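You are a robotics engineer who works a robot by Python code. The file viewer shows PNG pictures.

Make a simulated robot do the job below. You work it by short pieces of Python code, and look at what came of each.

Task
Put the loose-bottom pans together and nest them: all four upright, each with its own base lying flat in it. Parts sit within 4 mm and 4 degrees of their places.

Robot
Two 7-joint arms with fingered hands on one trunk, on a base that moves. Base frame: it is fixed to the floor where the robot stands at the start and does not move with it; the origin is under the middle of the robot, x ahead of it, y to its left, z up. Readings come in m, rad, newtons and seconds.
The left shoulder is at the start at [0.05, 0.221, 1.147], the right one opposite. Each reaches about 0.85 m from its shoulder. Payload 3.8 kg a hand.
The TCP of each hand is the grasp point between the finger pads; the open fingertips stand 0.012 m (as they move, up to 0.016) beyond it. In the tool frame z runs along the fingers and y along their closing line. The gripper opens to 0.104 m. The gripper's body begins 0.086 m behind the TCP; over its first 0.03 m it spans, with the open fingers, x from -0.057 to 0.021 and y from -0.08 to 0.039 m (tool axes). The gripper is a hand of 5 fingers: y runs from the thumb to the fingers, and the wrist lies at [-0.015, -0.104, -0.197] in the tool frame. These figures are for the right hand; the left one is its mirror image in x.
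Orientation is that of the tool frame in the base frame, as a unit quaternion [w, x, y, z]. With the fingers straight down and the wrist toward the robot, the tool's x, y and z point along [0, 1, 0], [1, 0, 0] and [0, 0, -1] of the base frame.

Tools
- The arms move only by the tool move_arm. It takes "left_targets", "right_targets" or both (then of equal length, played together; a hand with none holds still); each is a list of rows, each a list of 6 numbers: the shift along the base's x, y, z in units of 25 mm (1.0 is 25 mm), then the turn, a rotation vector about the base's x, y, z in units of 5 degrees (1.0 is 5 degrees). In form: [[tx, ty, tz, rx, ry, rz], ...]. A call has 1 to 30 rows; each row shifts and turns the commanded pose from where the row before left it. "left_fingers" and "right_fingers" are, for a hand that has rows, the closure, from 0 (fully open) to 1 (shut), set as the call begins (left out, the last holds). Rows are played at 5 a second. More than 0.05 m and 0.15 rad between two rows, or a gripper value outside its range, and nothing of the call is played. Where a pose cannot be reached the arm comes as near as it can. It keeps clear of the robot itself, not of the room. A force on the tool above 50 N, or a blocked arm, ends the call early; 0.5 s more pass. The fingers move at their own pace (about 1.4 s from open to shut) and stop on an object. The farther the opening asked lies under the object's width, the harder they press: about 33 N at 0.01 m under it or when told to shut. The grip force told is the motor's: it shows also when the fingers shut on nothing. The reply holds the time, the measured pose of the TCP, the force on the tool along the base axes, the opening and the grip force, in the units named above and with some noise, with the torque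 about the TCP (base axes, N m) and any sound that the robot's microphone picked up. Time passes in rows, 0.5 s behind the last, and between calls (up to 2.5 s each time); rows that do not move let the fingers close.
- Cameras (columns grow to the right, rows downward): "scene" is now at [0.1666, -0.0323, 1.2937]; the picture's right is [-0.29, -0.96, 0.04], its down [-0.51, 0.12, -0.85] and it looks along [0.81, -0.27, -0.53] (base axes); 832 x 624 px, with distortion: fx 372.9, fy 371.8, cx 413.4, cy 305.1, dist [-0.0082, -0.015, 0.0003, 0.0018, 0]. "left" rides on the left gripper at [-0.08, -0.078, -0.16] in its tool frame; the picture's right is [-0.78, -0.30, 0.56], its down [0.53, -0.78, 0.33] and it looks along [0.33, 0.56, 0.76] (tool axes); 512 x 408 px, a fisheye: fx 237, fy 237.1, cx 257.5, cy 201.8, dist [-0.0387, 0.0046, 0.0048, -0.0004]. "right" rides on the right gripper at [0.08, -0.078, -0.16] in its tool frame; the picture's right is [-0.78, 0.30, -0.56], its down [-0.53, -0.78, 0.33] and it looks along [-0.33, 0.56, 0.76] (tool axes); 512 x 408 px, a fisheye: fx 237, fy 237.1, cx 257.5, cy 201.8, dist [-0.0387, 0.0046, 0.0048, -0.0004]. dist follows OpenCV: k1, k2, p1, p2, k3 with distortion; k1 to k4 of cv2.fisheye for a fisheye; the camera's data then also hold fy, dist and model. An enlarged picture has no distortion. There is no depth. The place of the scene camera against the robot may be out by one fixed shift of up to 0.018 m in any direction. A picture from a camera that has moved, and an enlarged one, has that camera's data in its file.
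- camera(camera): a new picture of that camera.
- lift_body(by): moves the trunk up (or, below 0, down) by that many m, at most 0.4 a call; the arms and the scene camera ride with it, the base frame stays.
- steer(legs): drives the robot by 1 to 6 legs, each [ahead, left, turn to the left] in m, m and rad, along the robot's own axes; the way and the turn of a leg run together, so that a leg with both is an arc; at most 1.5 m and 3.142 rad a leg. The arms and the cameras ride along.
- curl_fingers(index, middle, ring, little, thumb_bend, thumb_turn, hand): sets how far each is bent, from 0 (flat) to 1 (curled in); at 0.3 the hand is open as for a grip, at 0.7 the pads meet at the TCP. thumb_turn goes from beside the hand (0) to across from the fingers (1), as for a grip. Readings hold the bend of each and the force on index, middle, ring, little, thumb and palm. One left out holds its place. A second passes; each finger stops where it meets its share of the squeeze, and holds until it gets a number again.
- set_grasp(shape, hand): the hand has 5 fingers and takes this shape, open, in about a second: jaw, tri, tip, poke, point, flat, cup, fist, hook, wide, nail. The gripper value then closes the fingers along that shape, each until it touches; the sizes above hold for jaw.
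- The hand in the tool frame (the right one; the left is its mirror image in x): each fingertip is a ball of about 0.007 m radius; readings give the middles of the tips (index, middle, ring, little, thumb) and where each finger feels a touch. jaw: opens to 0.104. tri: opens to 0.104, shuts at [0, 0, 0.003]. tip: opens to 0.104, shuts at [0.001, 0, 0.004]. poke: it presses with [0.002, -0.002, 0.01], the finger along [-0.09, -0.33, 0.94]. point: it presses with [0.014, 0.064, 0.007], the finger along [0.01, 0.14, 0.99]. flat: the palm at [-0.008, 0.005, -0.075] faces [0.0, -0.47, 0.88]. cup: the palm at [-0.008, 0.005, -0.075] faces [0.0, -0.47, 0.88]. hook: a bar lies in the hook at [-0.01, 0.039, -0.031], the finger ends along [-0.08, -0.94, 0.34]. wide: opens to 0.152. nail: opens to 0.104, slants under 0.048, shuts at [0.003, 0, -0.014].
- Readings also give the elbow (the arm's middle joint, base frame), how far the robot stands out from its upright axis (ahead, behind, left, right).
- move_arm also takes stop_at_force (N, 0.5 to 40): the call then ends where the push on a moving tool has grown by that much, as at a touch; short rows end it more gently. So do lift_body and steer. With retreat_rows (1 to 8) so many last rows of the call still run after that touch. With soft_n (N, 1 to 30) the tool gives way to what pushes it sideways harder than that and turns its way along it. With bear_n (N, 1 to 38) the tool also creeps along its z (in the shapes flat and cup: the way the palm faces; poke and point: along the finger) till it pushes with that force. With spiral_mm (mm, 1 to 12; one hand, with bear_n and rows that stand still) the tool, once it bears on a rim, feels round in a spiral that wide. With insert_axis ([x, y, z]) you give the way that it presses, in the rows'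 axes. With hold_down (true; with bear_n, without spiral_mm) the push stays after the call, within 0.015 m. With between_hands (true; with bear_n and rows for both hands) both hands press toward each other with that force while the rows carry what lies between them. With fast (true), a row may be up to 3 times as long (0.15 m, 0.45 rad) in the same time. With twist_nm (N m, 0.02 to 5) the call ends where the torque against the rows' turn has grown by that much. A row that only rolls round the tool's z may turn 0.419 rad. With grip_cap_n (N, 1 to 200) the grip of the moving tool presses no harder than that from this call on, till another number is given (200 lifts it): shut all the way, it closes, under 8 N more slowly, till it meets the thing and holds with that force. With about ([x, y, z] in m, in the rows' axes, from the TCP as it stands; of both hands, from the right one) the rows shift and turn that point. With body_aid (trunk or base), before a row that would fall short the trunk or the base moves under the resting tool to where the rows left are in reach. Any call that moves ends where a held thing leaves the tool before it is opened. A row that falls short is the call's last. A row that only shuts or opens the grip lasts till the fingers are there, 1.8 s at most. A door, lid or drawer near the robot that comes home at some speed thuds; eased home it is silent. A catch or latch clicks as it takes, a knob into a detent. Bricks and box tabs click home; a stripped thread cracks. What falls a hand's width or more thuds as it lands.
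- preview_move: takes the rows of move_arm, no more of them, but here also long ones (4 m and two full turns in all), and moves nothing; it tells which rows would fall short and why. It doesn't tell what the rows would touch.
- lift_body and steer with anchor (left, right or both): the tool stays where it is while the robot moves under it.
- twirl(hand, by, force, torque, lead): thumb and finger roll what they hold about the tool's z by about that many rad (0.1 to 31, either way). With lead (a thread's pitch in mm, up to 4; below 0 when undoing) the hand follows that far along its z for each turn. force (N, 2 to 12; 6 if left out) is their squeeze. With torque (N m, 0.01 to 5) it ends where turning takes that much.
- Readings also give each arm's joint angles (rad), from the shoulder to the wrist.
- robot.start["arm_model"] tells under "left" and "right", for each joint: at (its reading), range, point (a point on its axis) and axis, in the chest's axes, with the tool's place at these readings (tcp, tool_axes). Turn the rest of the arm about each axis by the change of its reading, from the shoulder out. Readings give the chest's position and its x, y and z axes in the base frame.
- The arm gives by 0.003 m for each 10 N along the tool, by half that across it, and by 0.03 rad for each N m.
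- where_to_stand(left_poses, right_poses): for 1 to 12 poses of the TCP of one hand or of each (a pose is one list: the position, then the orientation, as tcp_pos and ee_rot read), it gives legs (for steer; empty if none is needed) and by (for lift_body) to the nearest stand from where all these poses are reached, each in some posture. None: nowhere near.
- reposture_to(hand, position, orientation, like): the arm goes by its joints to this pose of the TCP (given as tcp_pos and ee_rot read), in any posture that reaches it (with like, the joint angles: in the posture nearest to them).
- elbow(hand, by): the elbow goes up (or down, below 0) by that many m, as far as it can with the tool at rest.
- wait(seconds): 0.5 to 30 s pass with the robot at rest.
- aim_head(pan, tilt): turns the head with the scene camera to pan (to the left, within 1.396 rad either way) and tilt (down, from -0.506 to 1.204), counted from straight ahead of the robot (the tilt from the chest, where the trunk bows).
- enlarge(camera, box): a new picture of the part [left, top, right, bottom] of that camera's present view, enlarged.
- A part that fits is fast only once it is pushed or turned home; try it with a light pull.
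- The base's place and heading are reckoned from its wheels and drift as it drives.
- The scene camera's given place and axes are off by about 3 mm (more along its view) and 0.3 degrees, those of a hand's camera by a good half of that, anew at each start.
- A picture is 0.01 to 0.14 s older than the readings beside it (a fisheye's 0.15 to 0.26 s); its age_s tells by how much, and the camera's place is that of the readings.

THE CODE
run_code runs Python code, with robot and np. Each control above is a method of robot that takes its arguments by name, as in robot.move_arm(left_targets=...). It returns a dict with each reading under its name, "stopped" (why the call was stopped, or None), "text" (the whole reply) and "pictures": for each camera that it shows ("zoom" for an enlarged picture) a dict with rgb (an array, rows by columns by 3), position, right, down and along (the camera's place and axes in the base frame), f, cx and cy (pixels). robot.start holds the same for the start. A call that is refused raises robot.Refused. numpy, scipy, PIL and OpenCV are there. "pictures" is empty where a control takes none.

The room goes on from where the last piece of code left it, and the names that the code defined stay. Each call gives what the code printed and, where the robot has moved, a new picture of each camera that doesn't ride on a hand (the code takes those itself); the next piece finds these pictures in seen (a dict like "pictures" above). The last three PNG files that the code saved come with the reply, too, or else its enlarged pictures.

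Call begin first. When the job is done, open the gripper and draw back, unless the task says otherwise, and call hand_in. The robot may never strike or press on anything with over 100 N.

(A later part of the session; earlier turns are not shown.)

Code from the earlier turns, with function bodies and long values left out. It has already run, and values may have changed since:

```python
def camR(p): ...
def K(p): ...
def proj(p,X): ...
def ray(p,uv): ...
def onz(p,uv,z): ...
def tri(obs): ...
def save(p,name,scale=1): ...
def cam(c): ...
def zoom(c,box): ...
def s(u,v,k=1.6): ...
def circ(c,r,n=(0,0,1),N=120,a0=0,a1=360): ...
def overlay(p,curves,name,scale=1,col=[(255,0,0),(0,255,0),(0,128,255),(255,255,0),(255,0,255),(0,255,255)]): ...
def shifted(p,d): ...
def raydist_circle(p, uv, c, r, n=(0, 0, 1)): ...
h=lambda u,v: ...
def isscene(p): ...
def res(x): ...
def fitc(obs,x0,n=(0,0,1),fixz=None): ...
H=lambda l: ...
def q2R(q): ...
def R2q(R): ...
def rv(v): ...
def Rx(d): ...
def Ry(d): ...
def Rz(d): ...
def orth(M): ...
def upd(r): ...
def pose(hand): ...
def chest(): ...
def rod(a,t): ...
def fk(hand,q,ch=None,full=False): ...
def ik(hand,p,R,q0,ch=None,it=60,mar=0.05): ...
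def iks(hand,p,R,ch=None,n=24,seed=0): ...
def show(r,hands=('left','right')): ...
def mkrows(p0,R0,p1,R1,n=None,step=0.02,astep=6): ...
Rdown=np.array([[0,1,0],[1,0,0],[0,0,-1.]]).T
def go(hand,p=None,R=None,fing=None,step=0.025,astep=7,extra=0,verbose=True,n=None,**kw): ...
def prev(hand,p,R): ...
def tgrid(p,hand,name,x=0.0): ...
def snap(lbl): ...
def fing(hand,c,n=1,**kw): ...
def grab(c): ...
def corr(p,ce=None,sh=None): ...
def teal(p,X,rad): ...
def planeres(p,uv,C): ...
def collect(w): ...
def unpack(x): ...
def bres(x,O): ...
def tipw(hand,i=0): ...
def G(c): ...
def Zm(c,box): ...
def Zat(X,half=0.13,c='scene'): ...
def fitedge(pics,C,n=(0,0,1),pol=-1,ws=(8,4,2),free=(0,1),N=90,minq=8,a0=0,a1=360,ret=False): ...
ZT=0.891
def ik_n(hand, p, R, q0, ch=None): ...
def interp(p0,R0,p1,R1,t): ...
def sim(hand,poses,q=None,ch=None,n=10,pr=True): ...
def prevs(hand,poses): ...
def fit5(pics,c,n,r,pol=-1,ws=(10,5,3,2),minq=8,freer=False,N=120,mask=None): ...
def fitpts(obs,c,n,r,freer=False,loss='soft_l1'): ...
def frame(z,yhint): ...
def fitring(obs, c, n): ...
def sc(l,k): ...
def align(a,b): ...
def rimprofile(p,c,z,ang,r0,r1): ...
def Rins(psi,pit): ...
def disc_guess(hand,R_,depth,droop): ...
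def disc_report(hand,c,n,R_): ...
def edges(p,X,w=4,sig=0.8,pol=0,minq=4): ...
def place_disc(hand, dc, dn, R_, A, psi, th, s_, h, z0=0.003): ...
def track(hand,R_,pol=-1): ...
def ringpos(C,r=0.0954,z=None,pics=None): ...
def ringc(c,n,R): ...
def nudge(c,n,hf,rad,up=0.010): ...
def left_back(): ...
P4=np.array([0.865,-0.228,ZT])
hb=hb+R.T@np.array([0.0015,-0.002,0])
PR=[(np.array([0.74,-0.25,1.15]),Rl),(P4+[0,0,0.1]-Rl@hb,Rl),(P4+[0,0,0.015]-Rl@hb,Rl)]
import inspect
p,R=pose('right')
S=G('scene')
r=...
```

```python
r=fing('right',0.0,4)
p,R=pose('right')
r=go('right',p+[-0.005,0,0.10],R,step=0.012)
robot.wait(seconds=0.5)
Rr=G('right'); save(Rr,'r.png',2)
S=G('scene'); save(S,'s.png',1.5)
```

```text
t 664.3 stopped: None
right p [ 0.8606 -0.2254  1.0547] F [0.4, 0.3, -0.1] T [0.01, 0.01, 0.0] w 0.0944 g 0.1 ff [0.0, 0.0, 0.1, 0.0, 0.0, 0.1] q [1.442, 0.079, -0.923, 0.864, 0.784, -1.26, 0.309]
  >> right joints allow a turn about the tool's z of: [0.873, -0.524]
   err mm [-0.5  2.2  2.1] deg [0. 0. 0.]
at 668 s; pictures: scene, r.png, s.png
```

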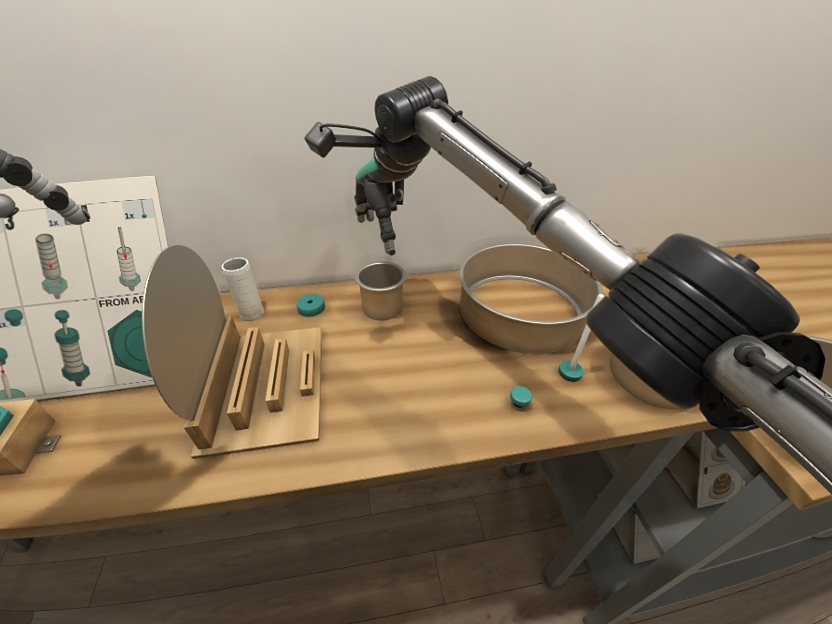

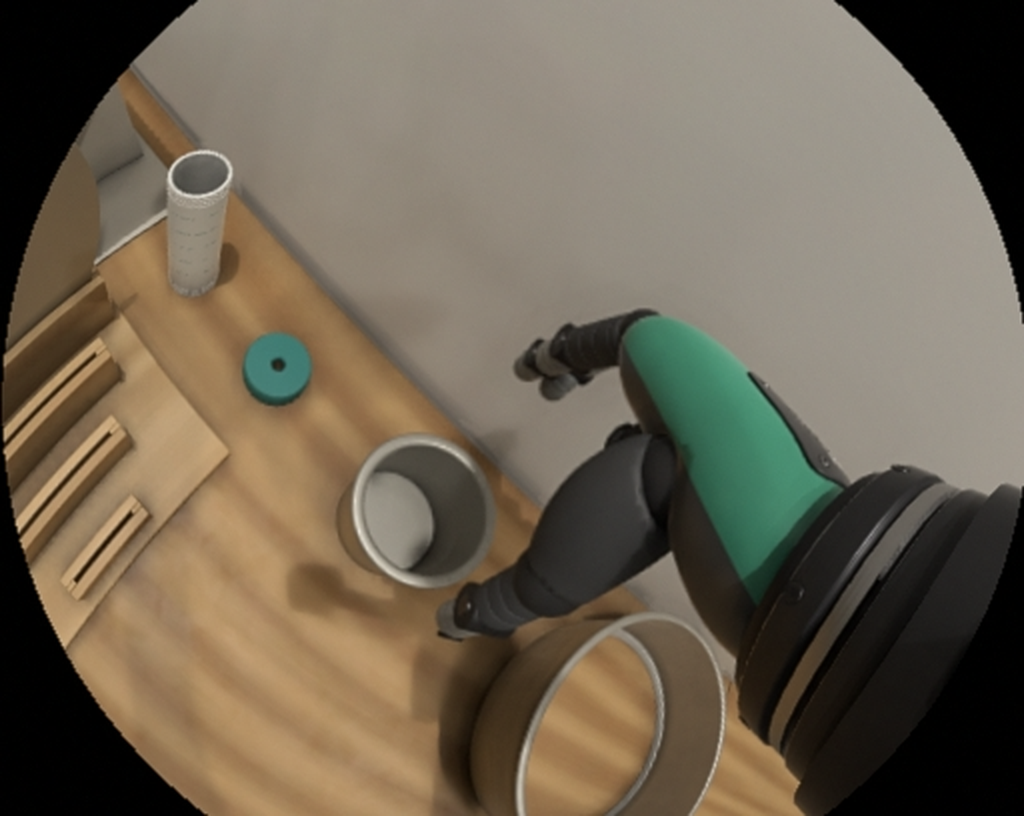

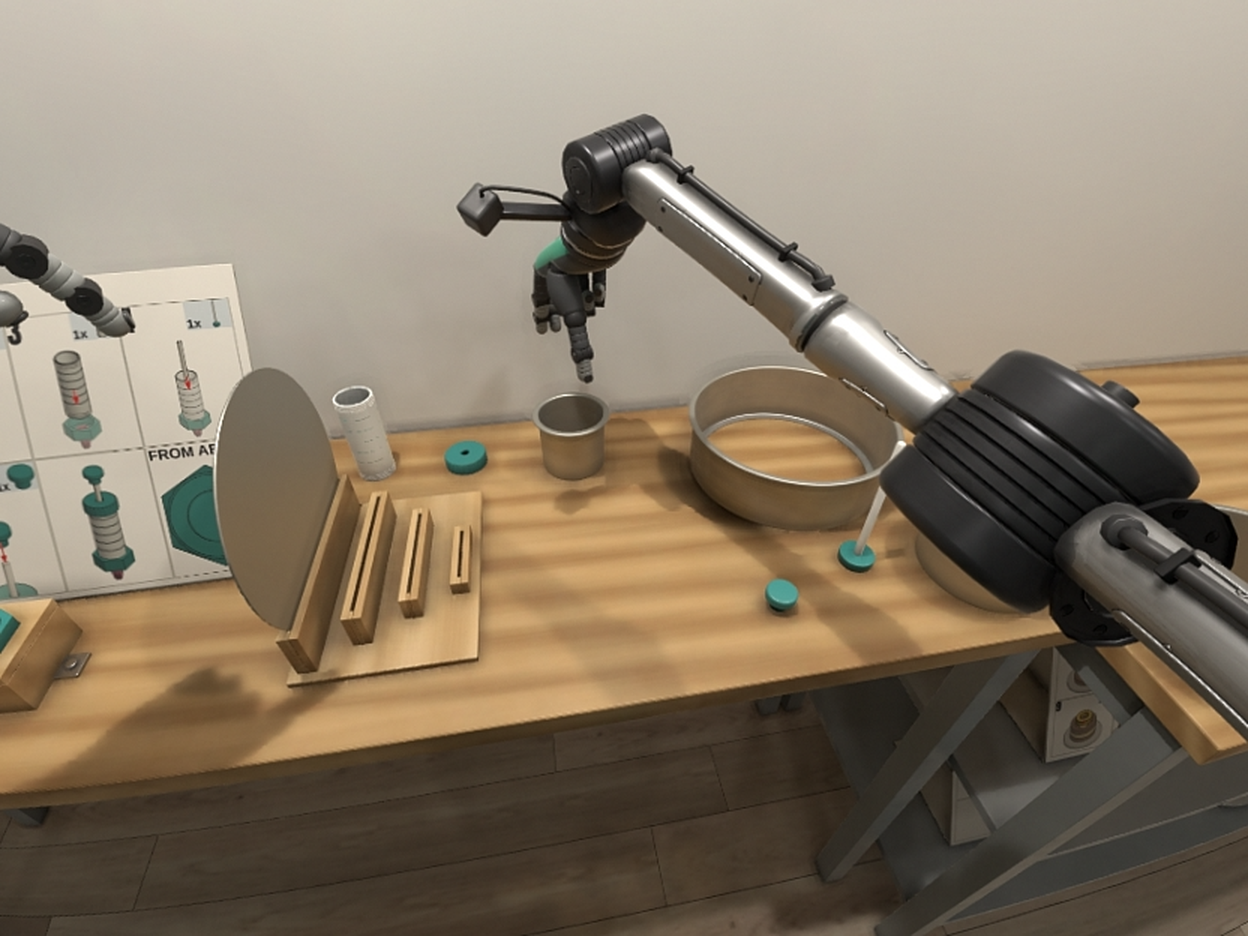

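```python
p,R=pose('right')
r=go('right',np.array([0.78,-0.30,1.20]),Rz(50)@Rdown,step=0.025)
print(r['right_elbow'])
r=go('right',np.array([0.52,-0.56,1.25]),Rz(30)@Rdown,step=0.03)
print(r['right_elbow'])
robot.wait(seconds=0.5)
S=G('scene'); Rr=G('right')
C1=np.array([0.830,-0.482,ZT])
C1=ringpos(C1,0.1203); print(C1)
save(Rr,'r.png',2)
h=-45; R=Rz(h)@Rdown; y=R[:,1]
pp=np.array(C1)-0.1135*y; pp[2]=ZT+0.041
A=np.array([0.675,-0.262,ZT])
pa=A-0.1135*y; pa[2]=ZT+0.041
print(pp,pa)
print(sim('left',[(np.array([0.66,-0.2,1.2]),R),(pp+[0,0,0.12],R),(pp,R),(pp+[0,0,0.17],R),(pa+[0,0,0.17],R),(pa,R)]))
```

```text
t 671.5 stopped: None
right p [ 0.7789 -0.3005  1.2002] F [-0.1, 0.2, -0.4] T [0.02, -0.02, 0.02] w 0.0944 g 0.1 ff [0.0, 0.1, 0.0, 0.0, 0.1, 0.0] q [1.552, 0.332, -0.714, 1.14, 1.223, -1.613, -0.229]
  >> right joints allow a turn about the tool's z of: [2.269, -0.698]
   err mm [-1.1 -0.5  0.2] deg [ 0.3 -0.2  0.1]
[0.4872, -0.519, 1.2052]
t 675.1 stopped: None
right p [ 0.5216 -0.5607  1.2495] F [-0.2, 0.6, -0.3] T [-0.02, 0.04, 0.01] w 0.0944 g 0.0 ff [0.0, 0.0, 0.1, 0.1, 0.0, 0.0] q [0.728, 1.417, 0.22, 2.016, 1.838, -1.766, 0.08]
  >> right joints allow a turn about the tool's z of: [2.618, -1.047]
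   err mm [ 1.6 -0.7 -0.5] deg [ 0.   0.5 -0.2]
[0.25, -0.7297, 1.2001]
ring [ 0.8304 -0.4848  0.966   0.1203] 0.43 55
[ 0.8304 -0.4848  0.891 ]
[ 0.7502 -0.4046  0.932 ] [ 0.5947 -0.1817  0.932 ]
left [ 0.66 -0.2   1.2 ] err 0.0001 margin 0.45 q [ 1.67  0.55 -1.05  1.71  1.44 -1.49  0.35] elbow [0.46 0.14 1.23] wrist [ 0.6  -0.12  1.4 ]
left [ 0.75  -0.405  1.052] err 0.0 margin 0.28 q [ 1.62 -0.12 -1.37  0.91  1.27 -1.08  0.25] elbow [ 0.49 -0.06  1.21] wrist [ 0.69 -0.32  1.25]
left [ 0.75  -0.405  0.932] err 0.0002 margin 0.27 q [ 1.43 -0.13 -1.47  0.87  1.16 -0.9   0.26] elbow [ 0.48 -0.06  1.15] wrist [ 0.69 -0.32  1.13]
left [ 0.75  -0.405  1.102] err 0.0 margin 0.26 q [ 1.71 -0.15 -1.34  0.85  1.33 -1.15  0.22] elbow [ 0.49 -0.07  1.23] wrist [ 0.69 -0.32  1.3 ]
left [ 0.595 -0.182  1.102] err 0.0001 margin 0.39 q [ 1.65  0.84 -1.29  2.12  1.4  -1.24  0.53] elbow [0.42 0.2  1.22] wrist [ 0.53 -0.1   1.3 ]
left [ 0.595 -0.182  0.932] err 0.0 margin 0.35 q [ 1.33  0.86 -1.49  2.13  0.97 -0.98  0.58] elbow [0.4  0.21 1.15] wrist [ 0.53 -0.1   1.13]
[ 1.3277  0.8617 -1.4871  2.13    0.9714 -0.9806  0.5803]
at 679 s; pictures: scene, r.png
```

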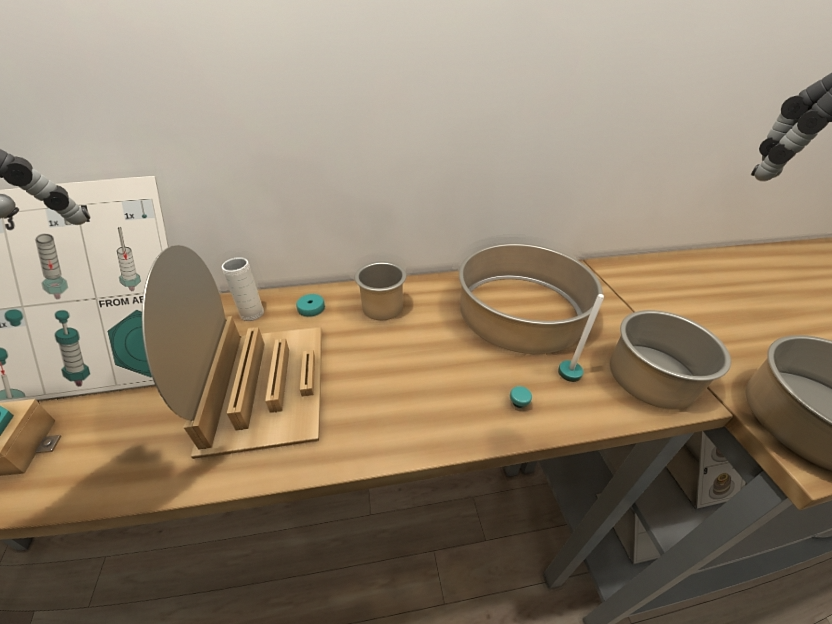

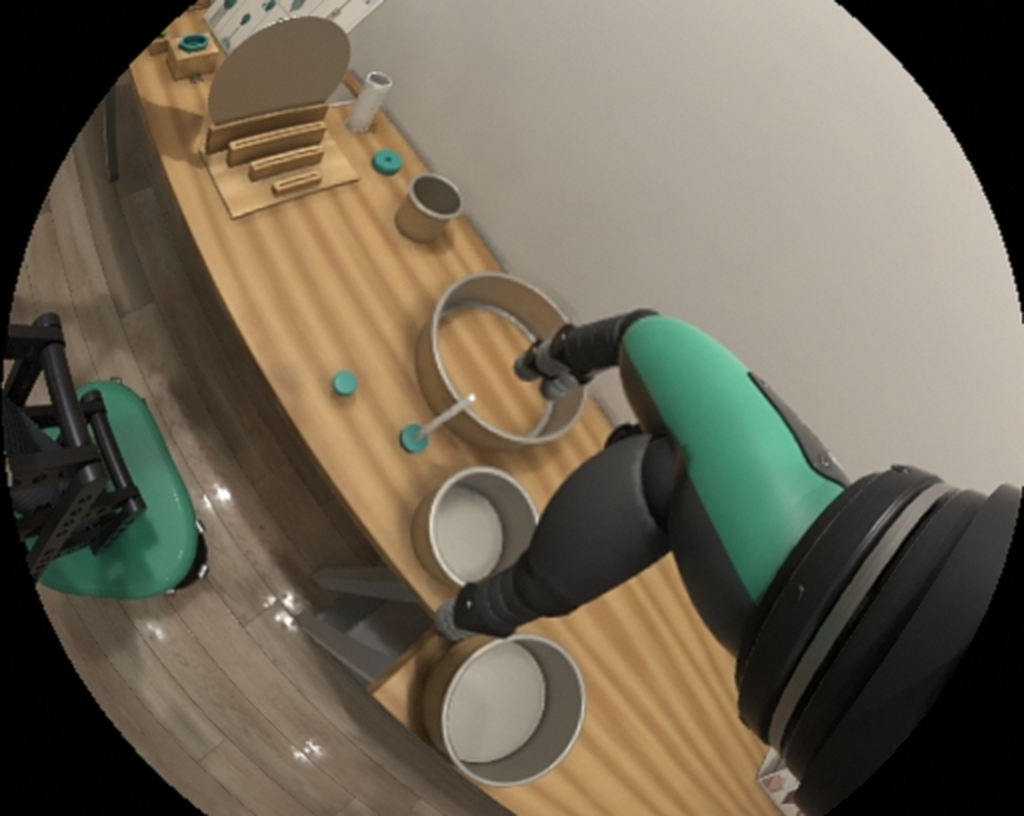

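```python
r=robot.set_grasp(shape='jaw',hand='left'); upd(r)
R=Rz(-45)@Rdown
r=go('left',np.array([0.62,-0.14,1.21]),R,fing=0.55,step=0.03)
r=go('left',pp+[0,0,0.12],R,step=0.025)
print(r['left_elbow'], r['left_fingertips'])
robot.wait(seconds=0.5)
S=G('scene'); L=G('left'); Rr=G('right')
C1=ringpos(C1,0.1203,pics=[S,L,Rr]); print(C1)
overlay(L,[circ(np.array(C1)+[0,0,0.075],0.1203,[0,0,1])],'l.png',2)
save(S,'s.png',1.5)
```

```text
t 684.6 stopped: None
left p [ 0.619  -0.1393  1.209 ] F [-0.2, 0.7, -0.6] T [-0.01, 0.02, 0.03] w 0.0465 g 0.0 ff [0.0, 0.0, 0.0, 0.0, 0.1, 0.0] q [1.492, 0.679, -0.778, 1.908, 1.442, -1.655, 0.326]
  >> left joints allow a turn about the tool's z of: [1.92, -2.967]
   err mm [-1.   0.7 -1. ] deg [-0.3  0.  -0.3]
t 688.4 stopped: None
left p [ 0.7521 -0.403   1.0536] F [0.1, -0.1, 0.1] T [0.02, 0.02, 0.02] w 0.0468 g 0.0 ff [0.0, 0.0, 0.0, 0.0, 0.1, 0.0] q [1.548, -0.138, -1.248, 0.897, 1.145, -1.134, 0.216]
  >> left joints allow a turn about the tool's z of: [0.524, -0.873]
   err mm [1.9 1.6 1.6] deg [ 0.1 -0.1 -0.1]
[0.4833, -0.0649, 1.1934] [[-0.0063, 0.0301, 0.0036], [0.0113, 0.0295, 0.0034], [0.028, 0.0308, 0.0001], [0.0439, 0.0329, -0.0113], [-0.0001, -0.0313, 0.0033]]
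ring [ 0.8352 -0.4852  0.966   0.1203] 0.48 121
[ 0.8352 -0.4852  0.891 ]
at 692 s; pictures: scene, l.png, s.png
```

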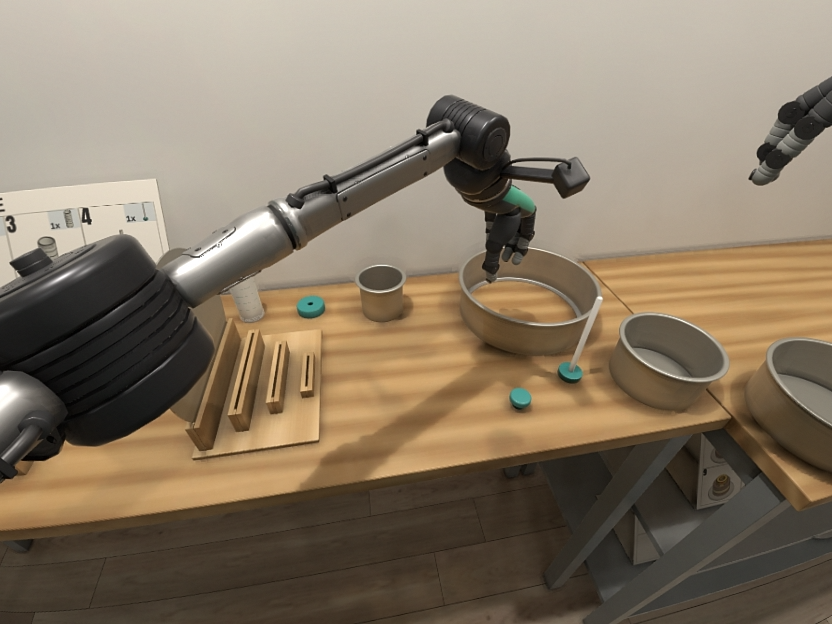

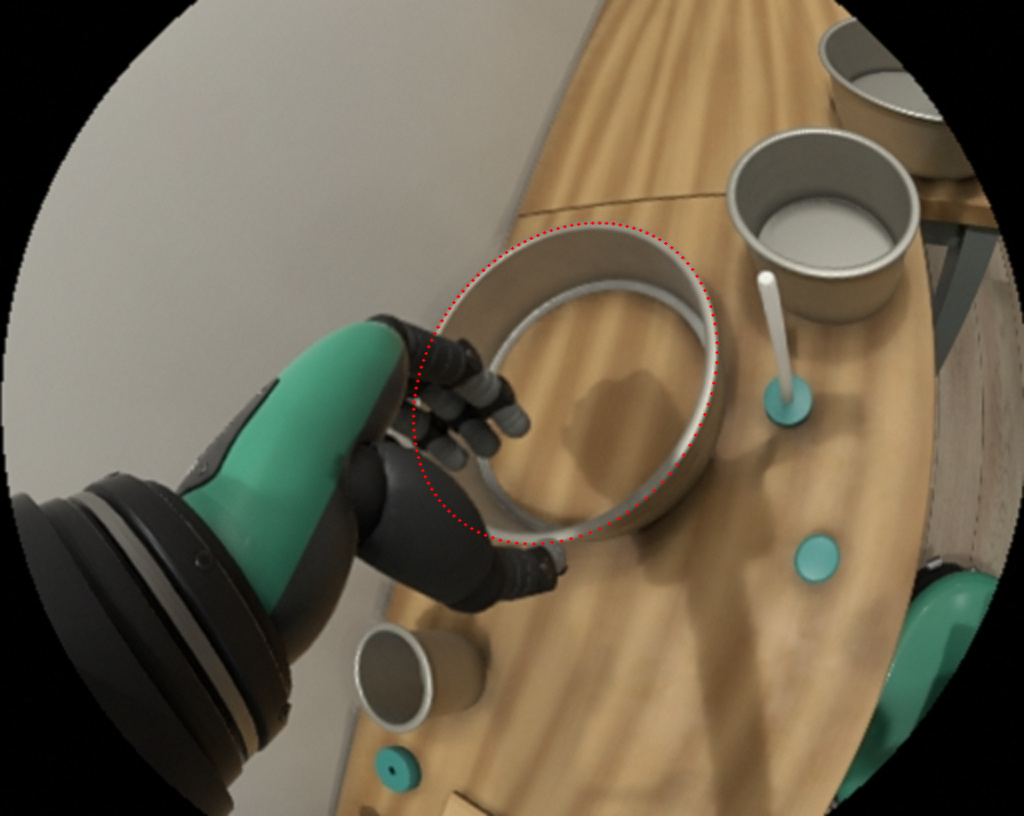

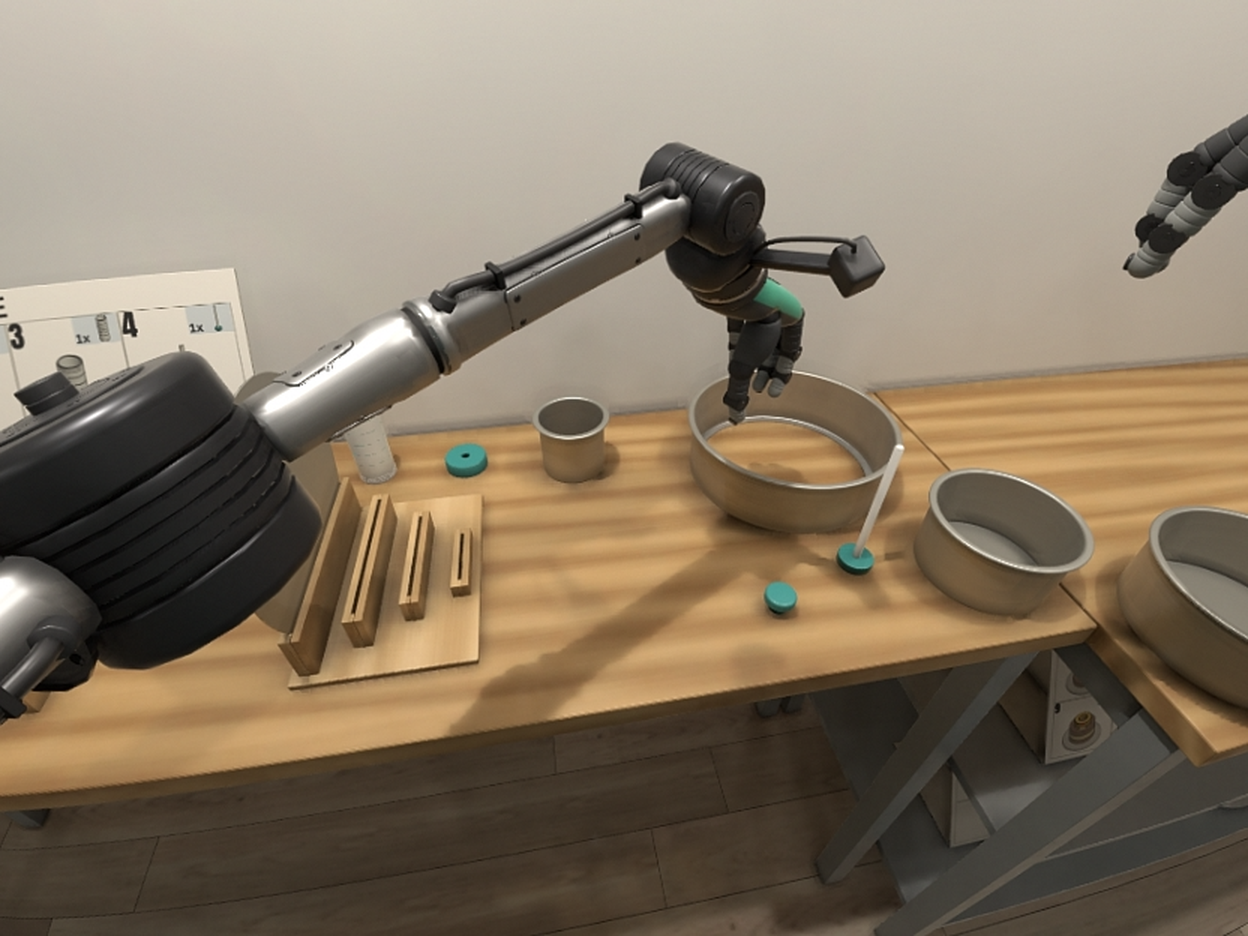

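```python
R=Rz(-45)@Rdown; y=R[:,1]
pp=np.array(C1)-0.1135*y; pp[2]=ZT+0.041
r=go('left',pp+[0,0,0.06],R,step=0.015)
r=go('left',pp,R,step=0.006,stop_at_force=5)
if r['stopped'] is None:
    r=fing('left',1.0,6); show(r,['left'])
    r=go('left',pp+[0,0,0.05],R,step=0.006)
    robot.wait(seconds=0.5)
    S=G('scene'); L=G('left'); Rr=G('right')
    save(L,'l.png',2); save(S,'s.png',1.5)
```

```text
t 695.3 stopped: None
left p [ 0.7541 -0.4056  0.9897] F [-0.1, 0.6, 0.3] T [-0.01, -0.02, -0.01] w 0.0468 g 0.1 ff [0.1, 0.0, 0.0, 0.0, 0.0, 0.0] q [1.539, -0.126, -1.461, 0.876, 1.257, -0.963, 0.25]
  >> left joints allow a turn about the tool's z of: [0.524, -0.873]
   err mm [-0.9 -0.7 -2.3] deg [-0.1 -0.1 -0.1]
t 698.6 stopped: None
left p [ 0.7546 -0.405   0.932 ] F [0.0, 0.4, -0.3] T [0.02, 0.03, -0.02] w 0.0468 g 0.1 ff [0.0, 0.0, 0.0, 0.0, 0.0, 0.0] q [1.442, -0.147, -1.491, 0.82, 1.201, -0.878, 0.243]
  >> left joints allow a turn about the tool's z of: [0.349, -0.873]
   err mm [-0.4 -0.1  0. ] deg [0.  0.  0.5]
t 702.2 stopped: None
left p [ 0.7538 -0.4046  0.9326] F [-0.1, 0.4, -0.3] T [-0.04, -0.01, -0.11] w 0.0002 g 33.2 ff [15.4, 9.8, 3.7, 0.0, 28.4, 0.0] q [1.442, -0.147, -1.491, 0.82, 1.203, -0.876, 0.239]
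  >> left joints allow a turn about the tool's z of: [0.349, -0.873]
t 704.9 stopped: None
left p [ 0.7567 -0.405   0.9831] F [-0.5, 0.1, -2.3] T [-0.06, 0.09, -0.04] w 0.0002 g 33.1 ff [17.3, 7.7, 2.4, 0.4, 28.0, 0.0] q [1.515, -0.138, -1.435, 0.853, 1.227, -0.972, 0.236]
  >> left joints allow a turn about the tool's z of: [0.524, -0.873]
   err mm [ 1.7 -0.1  1.1] deg [0.3 0.1 0.2]
at 708 s; pictures: scene, l.png, s.png
```

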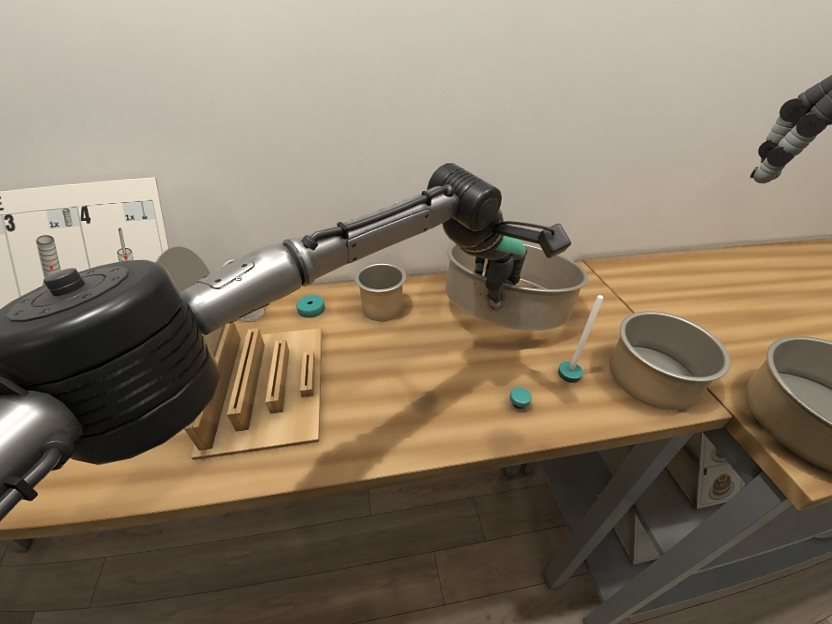

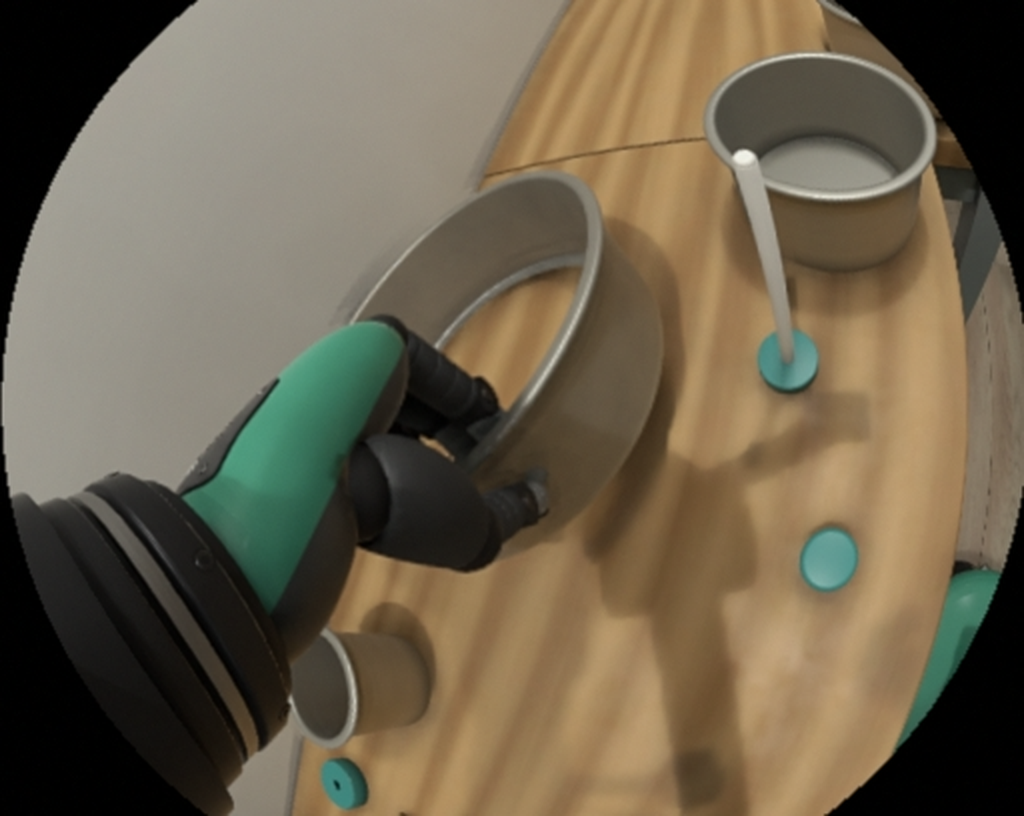

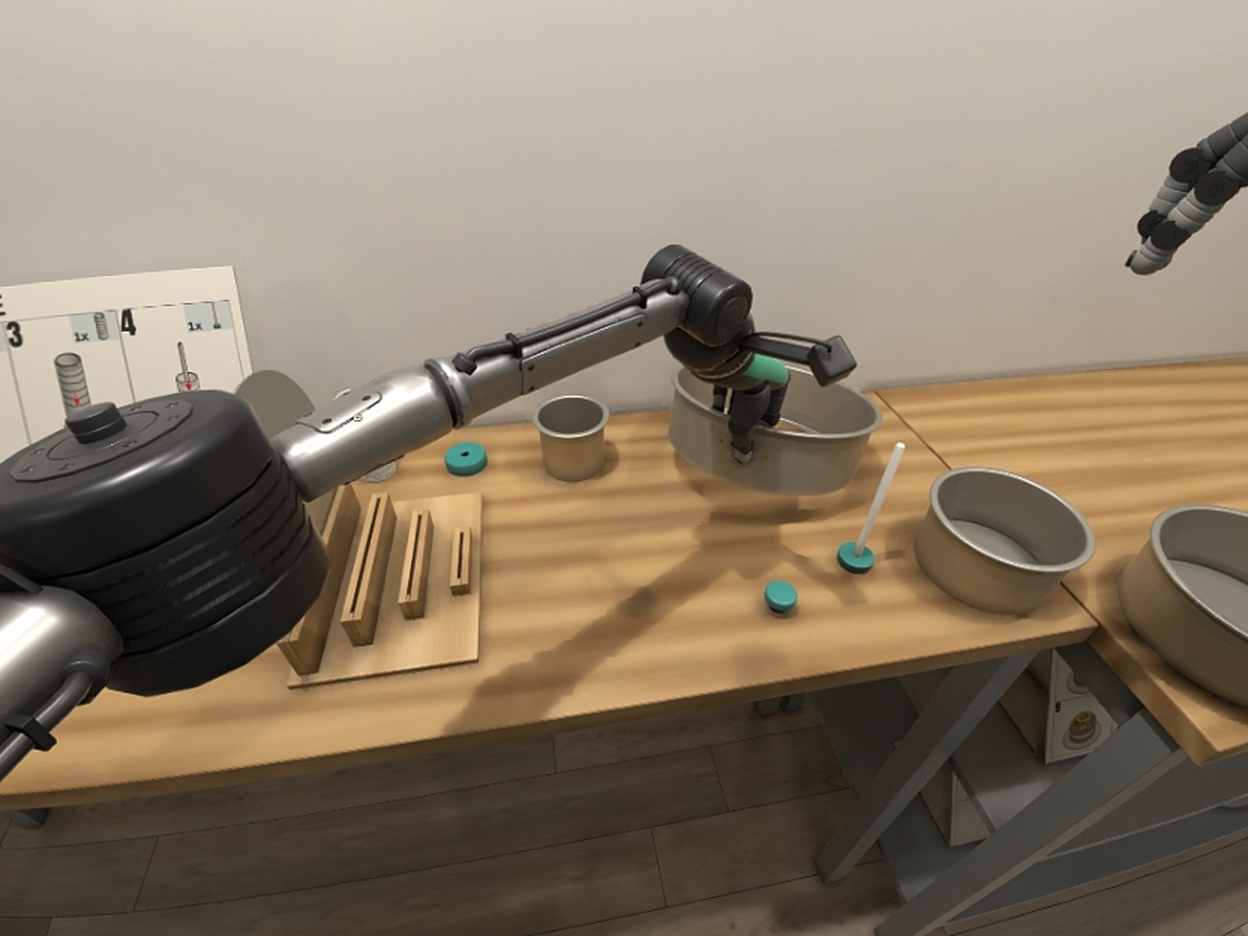

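```python
r=go('left',pp+[-0.015,0.015,0.13],R,step=0.007)
robot.wait(seconds=0.5)
S=G('scene'); L=G('left'); Rr=G('right')
p,Rt=pose('left')
best=None
for dr in (12,18,24,30):
  for yaw in (-45,-35):
    yv=np.array([np.cos(np.radians(yaw)),np.sin(np.radians(yaw)),0])
    n0=np.array([0,0,1.])*np.cos(np.radians(dr))+yv*np.sin(np.radians(dr))
    u0=yv*np.cos(np.radians(dr))-np.array([0,0,1.])*np.sin(np.radians(dr))
    c0=p+0.1135*u0+0.034*n0
    try:
        out=fit5([S,L,Rr],c0,n0,0.1203,1,[10,6,3,2])
        print(dr,yaw,out)
    except Exception as e: print('err',e)
save(L,'l.png',2); save(S,'s.png',1.5); save(Rr,'r.png',2)
```

```text
t 713.3 stopped: None
left p [ 0.7386 -0.3897  1.0607] F [0.0, 0.3, -2.7] T [0.1, 0.21, 0.01] w 0.0002 g 33.5 ff [21.9, 7.3, 2.7, 1.6, 32.5, 0.0] q [1.688, -0.026, -1.461, 1.045, 1.356, -1.066, 0.319]
  >> left joints allow a turn about the tool's z of: [0.698, -1.047]
   err mm [-1.4  0.2 -1.3] deg [ 0.1  0.1 -0.2]
12 -45 (array([ 0.8357, -0.4722,  1.0676]), array([ 0.1446, -0.1671,  0.9753]), 0.1203, 0.75, 80)
12 -35 (array([ 0.8435, -0.4542,  1.0687]), array([ 0.138 , -0.1767,  0.9745]), 0.1203, 1.03, 79)
18 -45 (array([ 0.8349, -0.4504,  1.0495]), array([ 0.3136, -0.206 ,  0.9269]), 0.1203, 0.45, 119)
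18 -35 (array([ 0.8391, -0.4514,  1.0469]), array([ 0.3148, -0.2081,  0.9261]), 0.1203, 0.68, 130)
24 -45 (array([ 0.826 , -0.4727,  1.0471]), array([ 0.2919, -0.2707,  0.9173]), 0.1203, 0.65, 73)
24 -35 (array([ 0.8347, -0.4484,  1.0504]), array([ 0.3125, -0.2102,  0.9264]), 0.1203, 0.51, 114)
30 -45 (array([ 0.8308, -0.4641,  1.0354]), array([ 0.3637, -0.2977,  0.8827]), 0.1203, 0.56, 80)
30 -35 (array([ 0.8146, -0.44  ,  1.0525]), array([ 0.4436, -0.2672,  0.8555]), 0.1203, 0.8, 110)
at 717 s; pictures: scene, l.png, s.png, r.png
```

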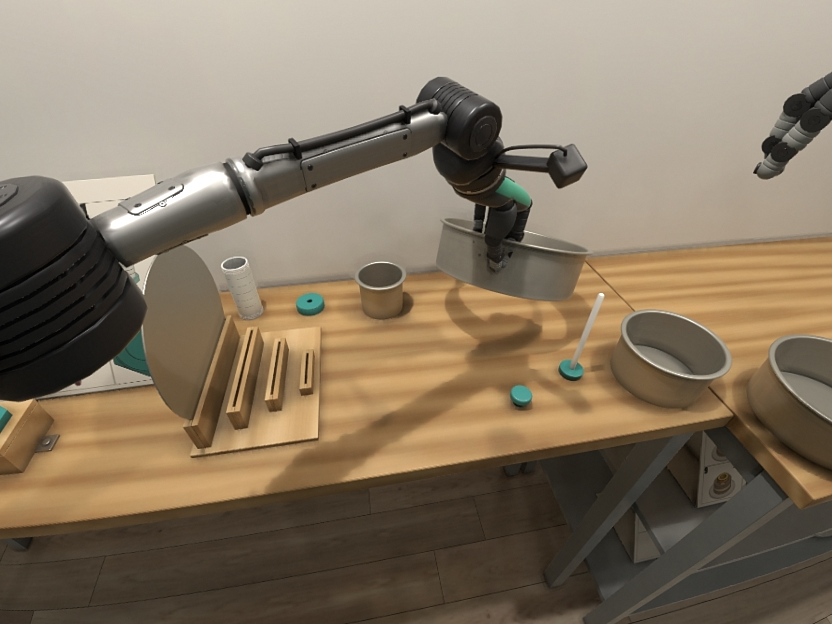

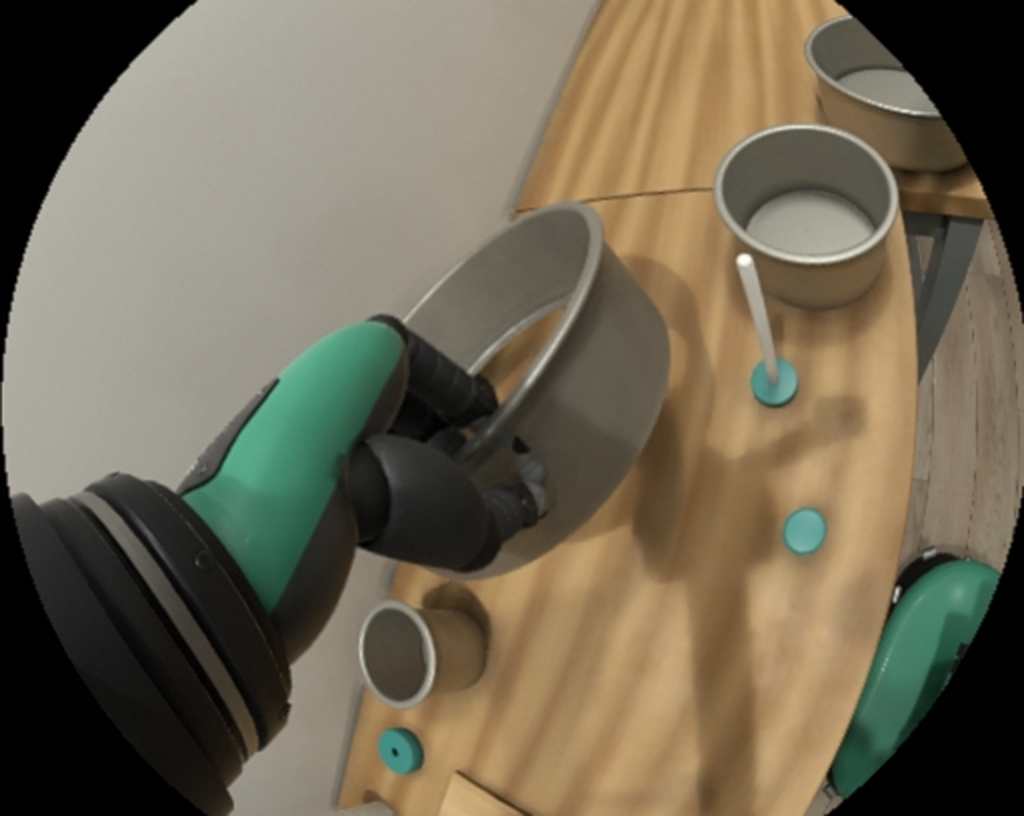

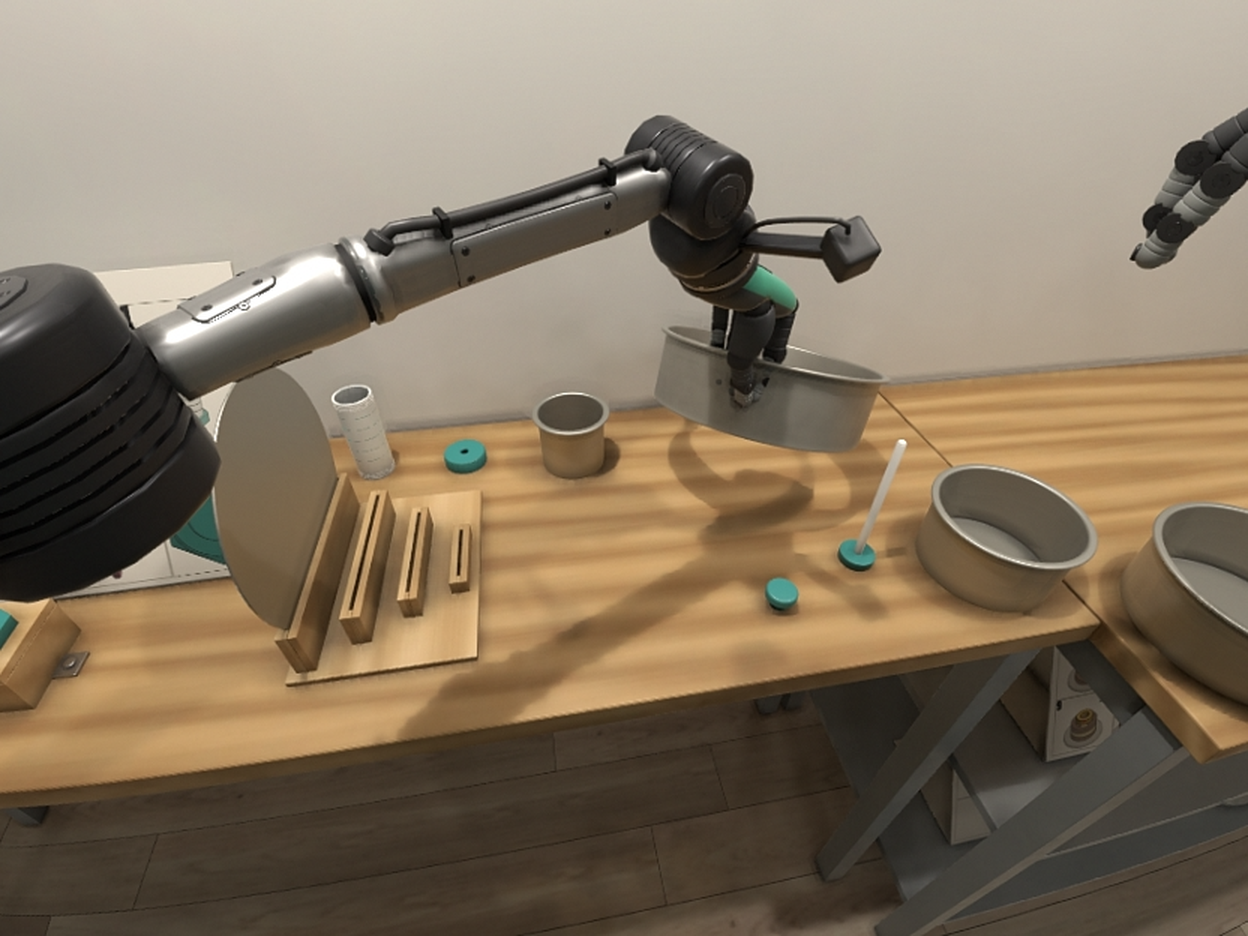

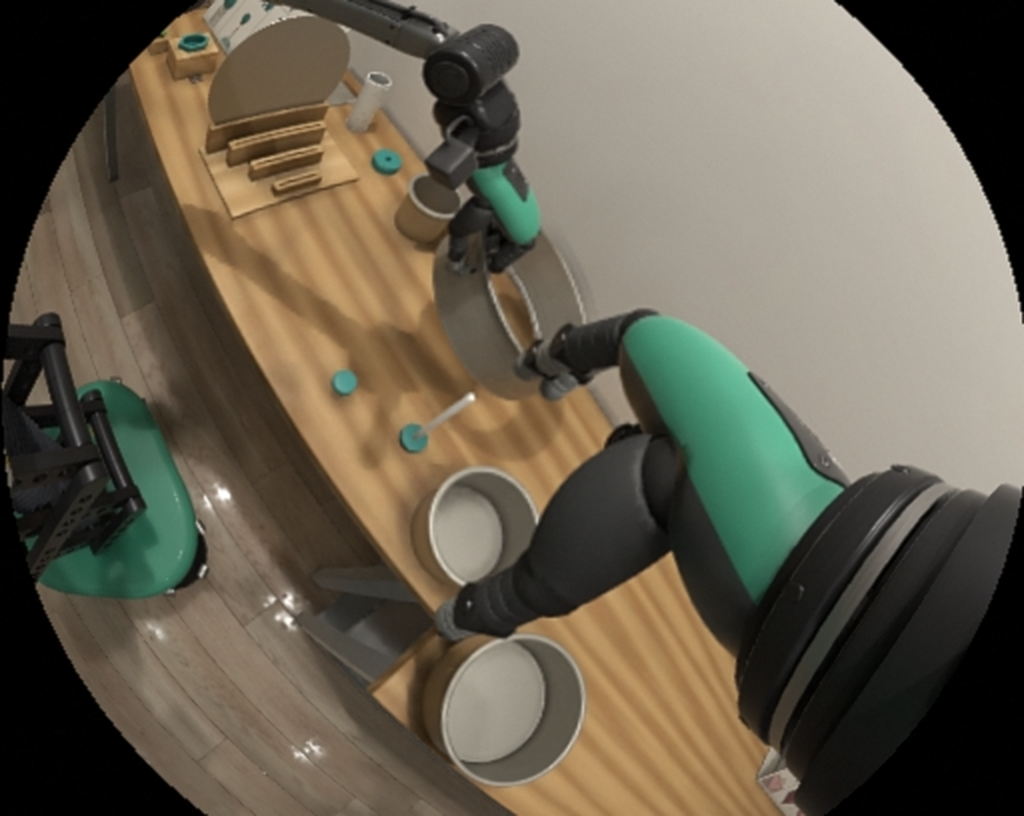

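```python
c=np.array([0.8349,-0.4500,1.0497]); n=np.array([0.3136,-0.207,0.9267]); n/=np.linalg.norm(n)
p,Rt=pose('left')
Q=align(n,np.array([0,0,1.])); print(Q@n)
Rl=Q@Rt
hb=Rt.T@(c-0.075*n-p); print(hb)
A=np.array([0.680,-0.262,ZT])
PL=[(np.array([0.78,-0.375,ZT+0.11])-Rl@hb,Rl),(np.array([0.72,-0.30,ZT+0.11])-Rl@hb,Rl),(A+[0,0,0.09]-Rl@hb,Rl),(A+[0,0,0.03]-Rl@hb,Rl)]
sim('left',PL)
for p_,R_ in PL[:3]:
    r=go('left',p_,R_,step=0.012,astep=2.5)
robot.wait(seconds=0.5)
S=G('scene'); L=G('left'); Rr=G('right')
p,Rt=pose('left')
out=fit5([S,L,Rr],p+Rt@hb+[0,0,0.075],np.array([0,0,1.]),0.1203,1,[10,6,3,2]); print(out)
c,n=out[0],out[1]
overlay(S,[circ(c,0.1203,n),circ(A,0.1125,[0,0,1])],'s.png',1.5)
overlay(Rr,[circ(c,0.1203,n),circ(A,0.1125,[0,0,1])],'r.png',2)
```

```text
[0. 0. 1.]
[0.0202 0.0833 0.0803]
left [ 0.687 -0.317  1.044] err 0.0 margin 0.45 q [ 1.5   0.5  -1.47  1.87  0.73 -0.85  0.79] elbow [0.47 0.12 1.17] wrist [ 0.57 -0.2   1.19]
left [ 0.627 -0.242  1.044] err 0.0002 margin 0.3 q [ 1.4   0.81 -1.39  2.22  0.72 -0.9   0.79] elbow [0.42 0.19 1.16] wrist [ 0.51 -0.12  1.19]
left [ 0.587 -0.204  1.024] err 0.0001 margin 0.12 q [ 1.28  1.   -1.35  2.4   0.64 -0.87  0.79] elbow [0.37 0.23 1.15] wrist [ 0.47 -0.08  1.17]
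left [ 0.587 -0.204  0.964] err 0.0001 margin 0.12 q [ 1.09  0.98 -1.36  2.34  0.44 -0.8   0.8 ] elbow [0.36 0.23 1.11] wrist [ 0.47 -0.08  1.11]
t 720.9 stopped: None
left p [ 0.6878 -0.3163  1.0438] F [-0.4, 0.7, -3.0] T [0.13, 0.24, -0.04] w 0.0002 g 32.7 ff [22.2, 7.5, 3.2, 2.3, 34.1, 0.0] q [1.581, 0.508, -1.552, 1.868, 0.74, -0.808, 0.857]
  >> left joints allow a turn about the tool's z of: [0.349, -2.618]
   err mm [0.6 0.7 0.3] deg [-0.1 -0.2  0.1]
t 723.4 stopped: None
left p [ 0.6272 -0.2415  1.045 ] F [0.0, 0.9, -2.1] T [0.13, 0.23, 0.0] w 0.0002 g 33.5 ff [22.7, 6.0, 3.3, 1.8, 33.7, 0.0] q [1.566, 0.822, -1.546, 2.218, 0.709, -0.834, 0.892]
  >> left joints allow a turn about the tool's z of: [3.665, -2.269]
   err mm [0.  0.5 1.5] deg [-0.1 -0.2  0.1]
t 725.2 stopped: None
left p [ 0.5864 -0.204   1.0239] F [0.3, 0.1, -2.5] T [0.12, 0.22, -0.02] w 0.0002 g 33.1 ff [22.1, 7.6, 3.1, 1.7, 34.0, 0.0] q [1.496, 1.005, -1.562, 2.395, 0.628, -0.817, 0.909]
  >> left joints allow a turn about the tool's z of: [0.524, -2.094]
   err mm [-0.8  0.   0.4] deg [0.2 0.3 0.1]
(array([ 0.6864, -0.26  ,  1.053 ]), array([ 0.0067, -0.0129,  0.9999]), 0.1203, 0.57, 240)
at 729 s; pictures: scene, s.png, r.png
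```

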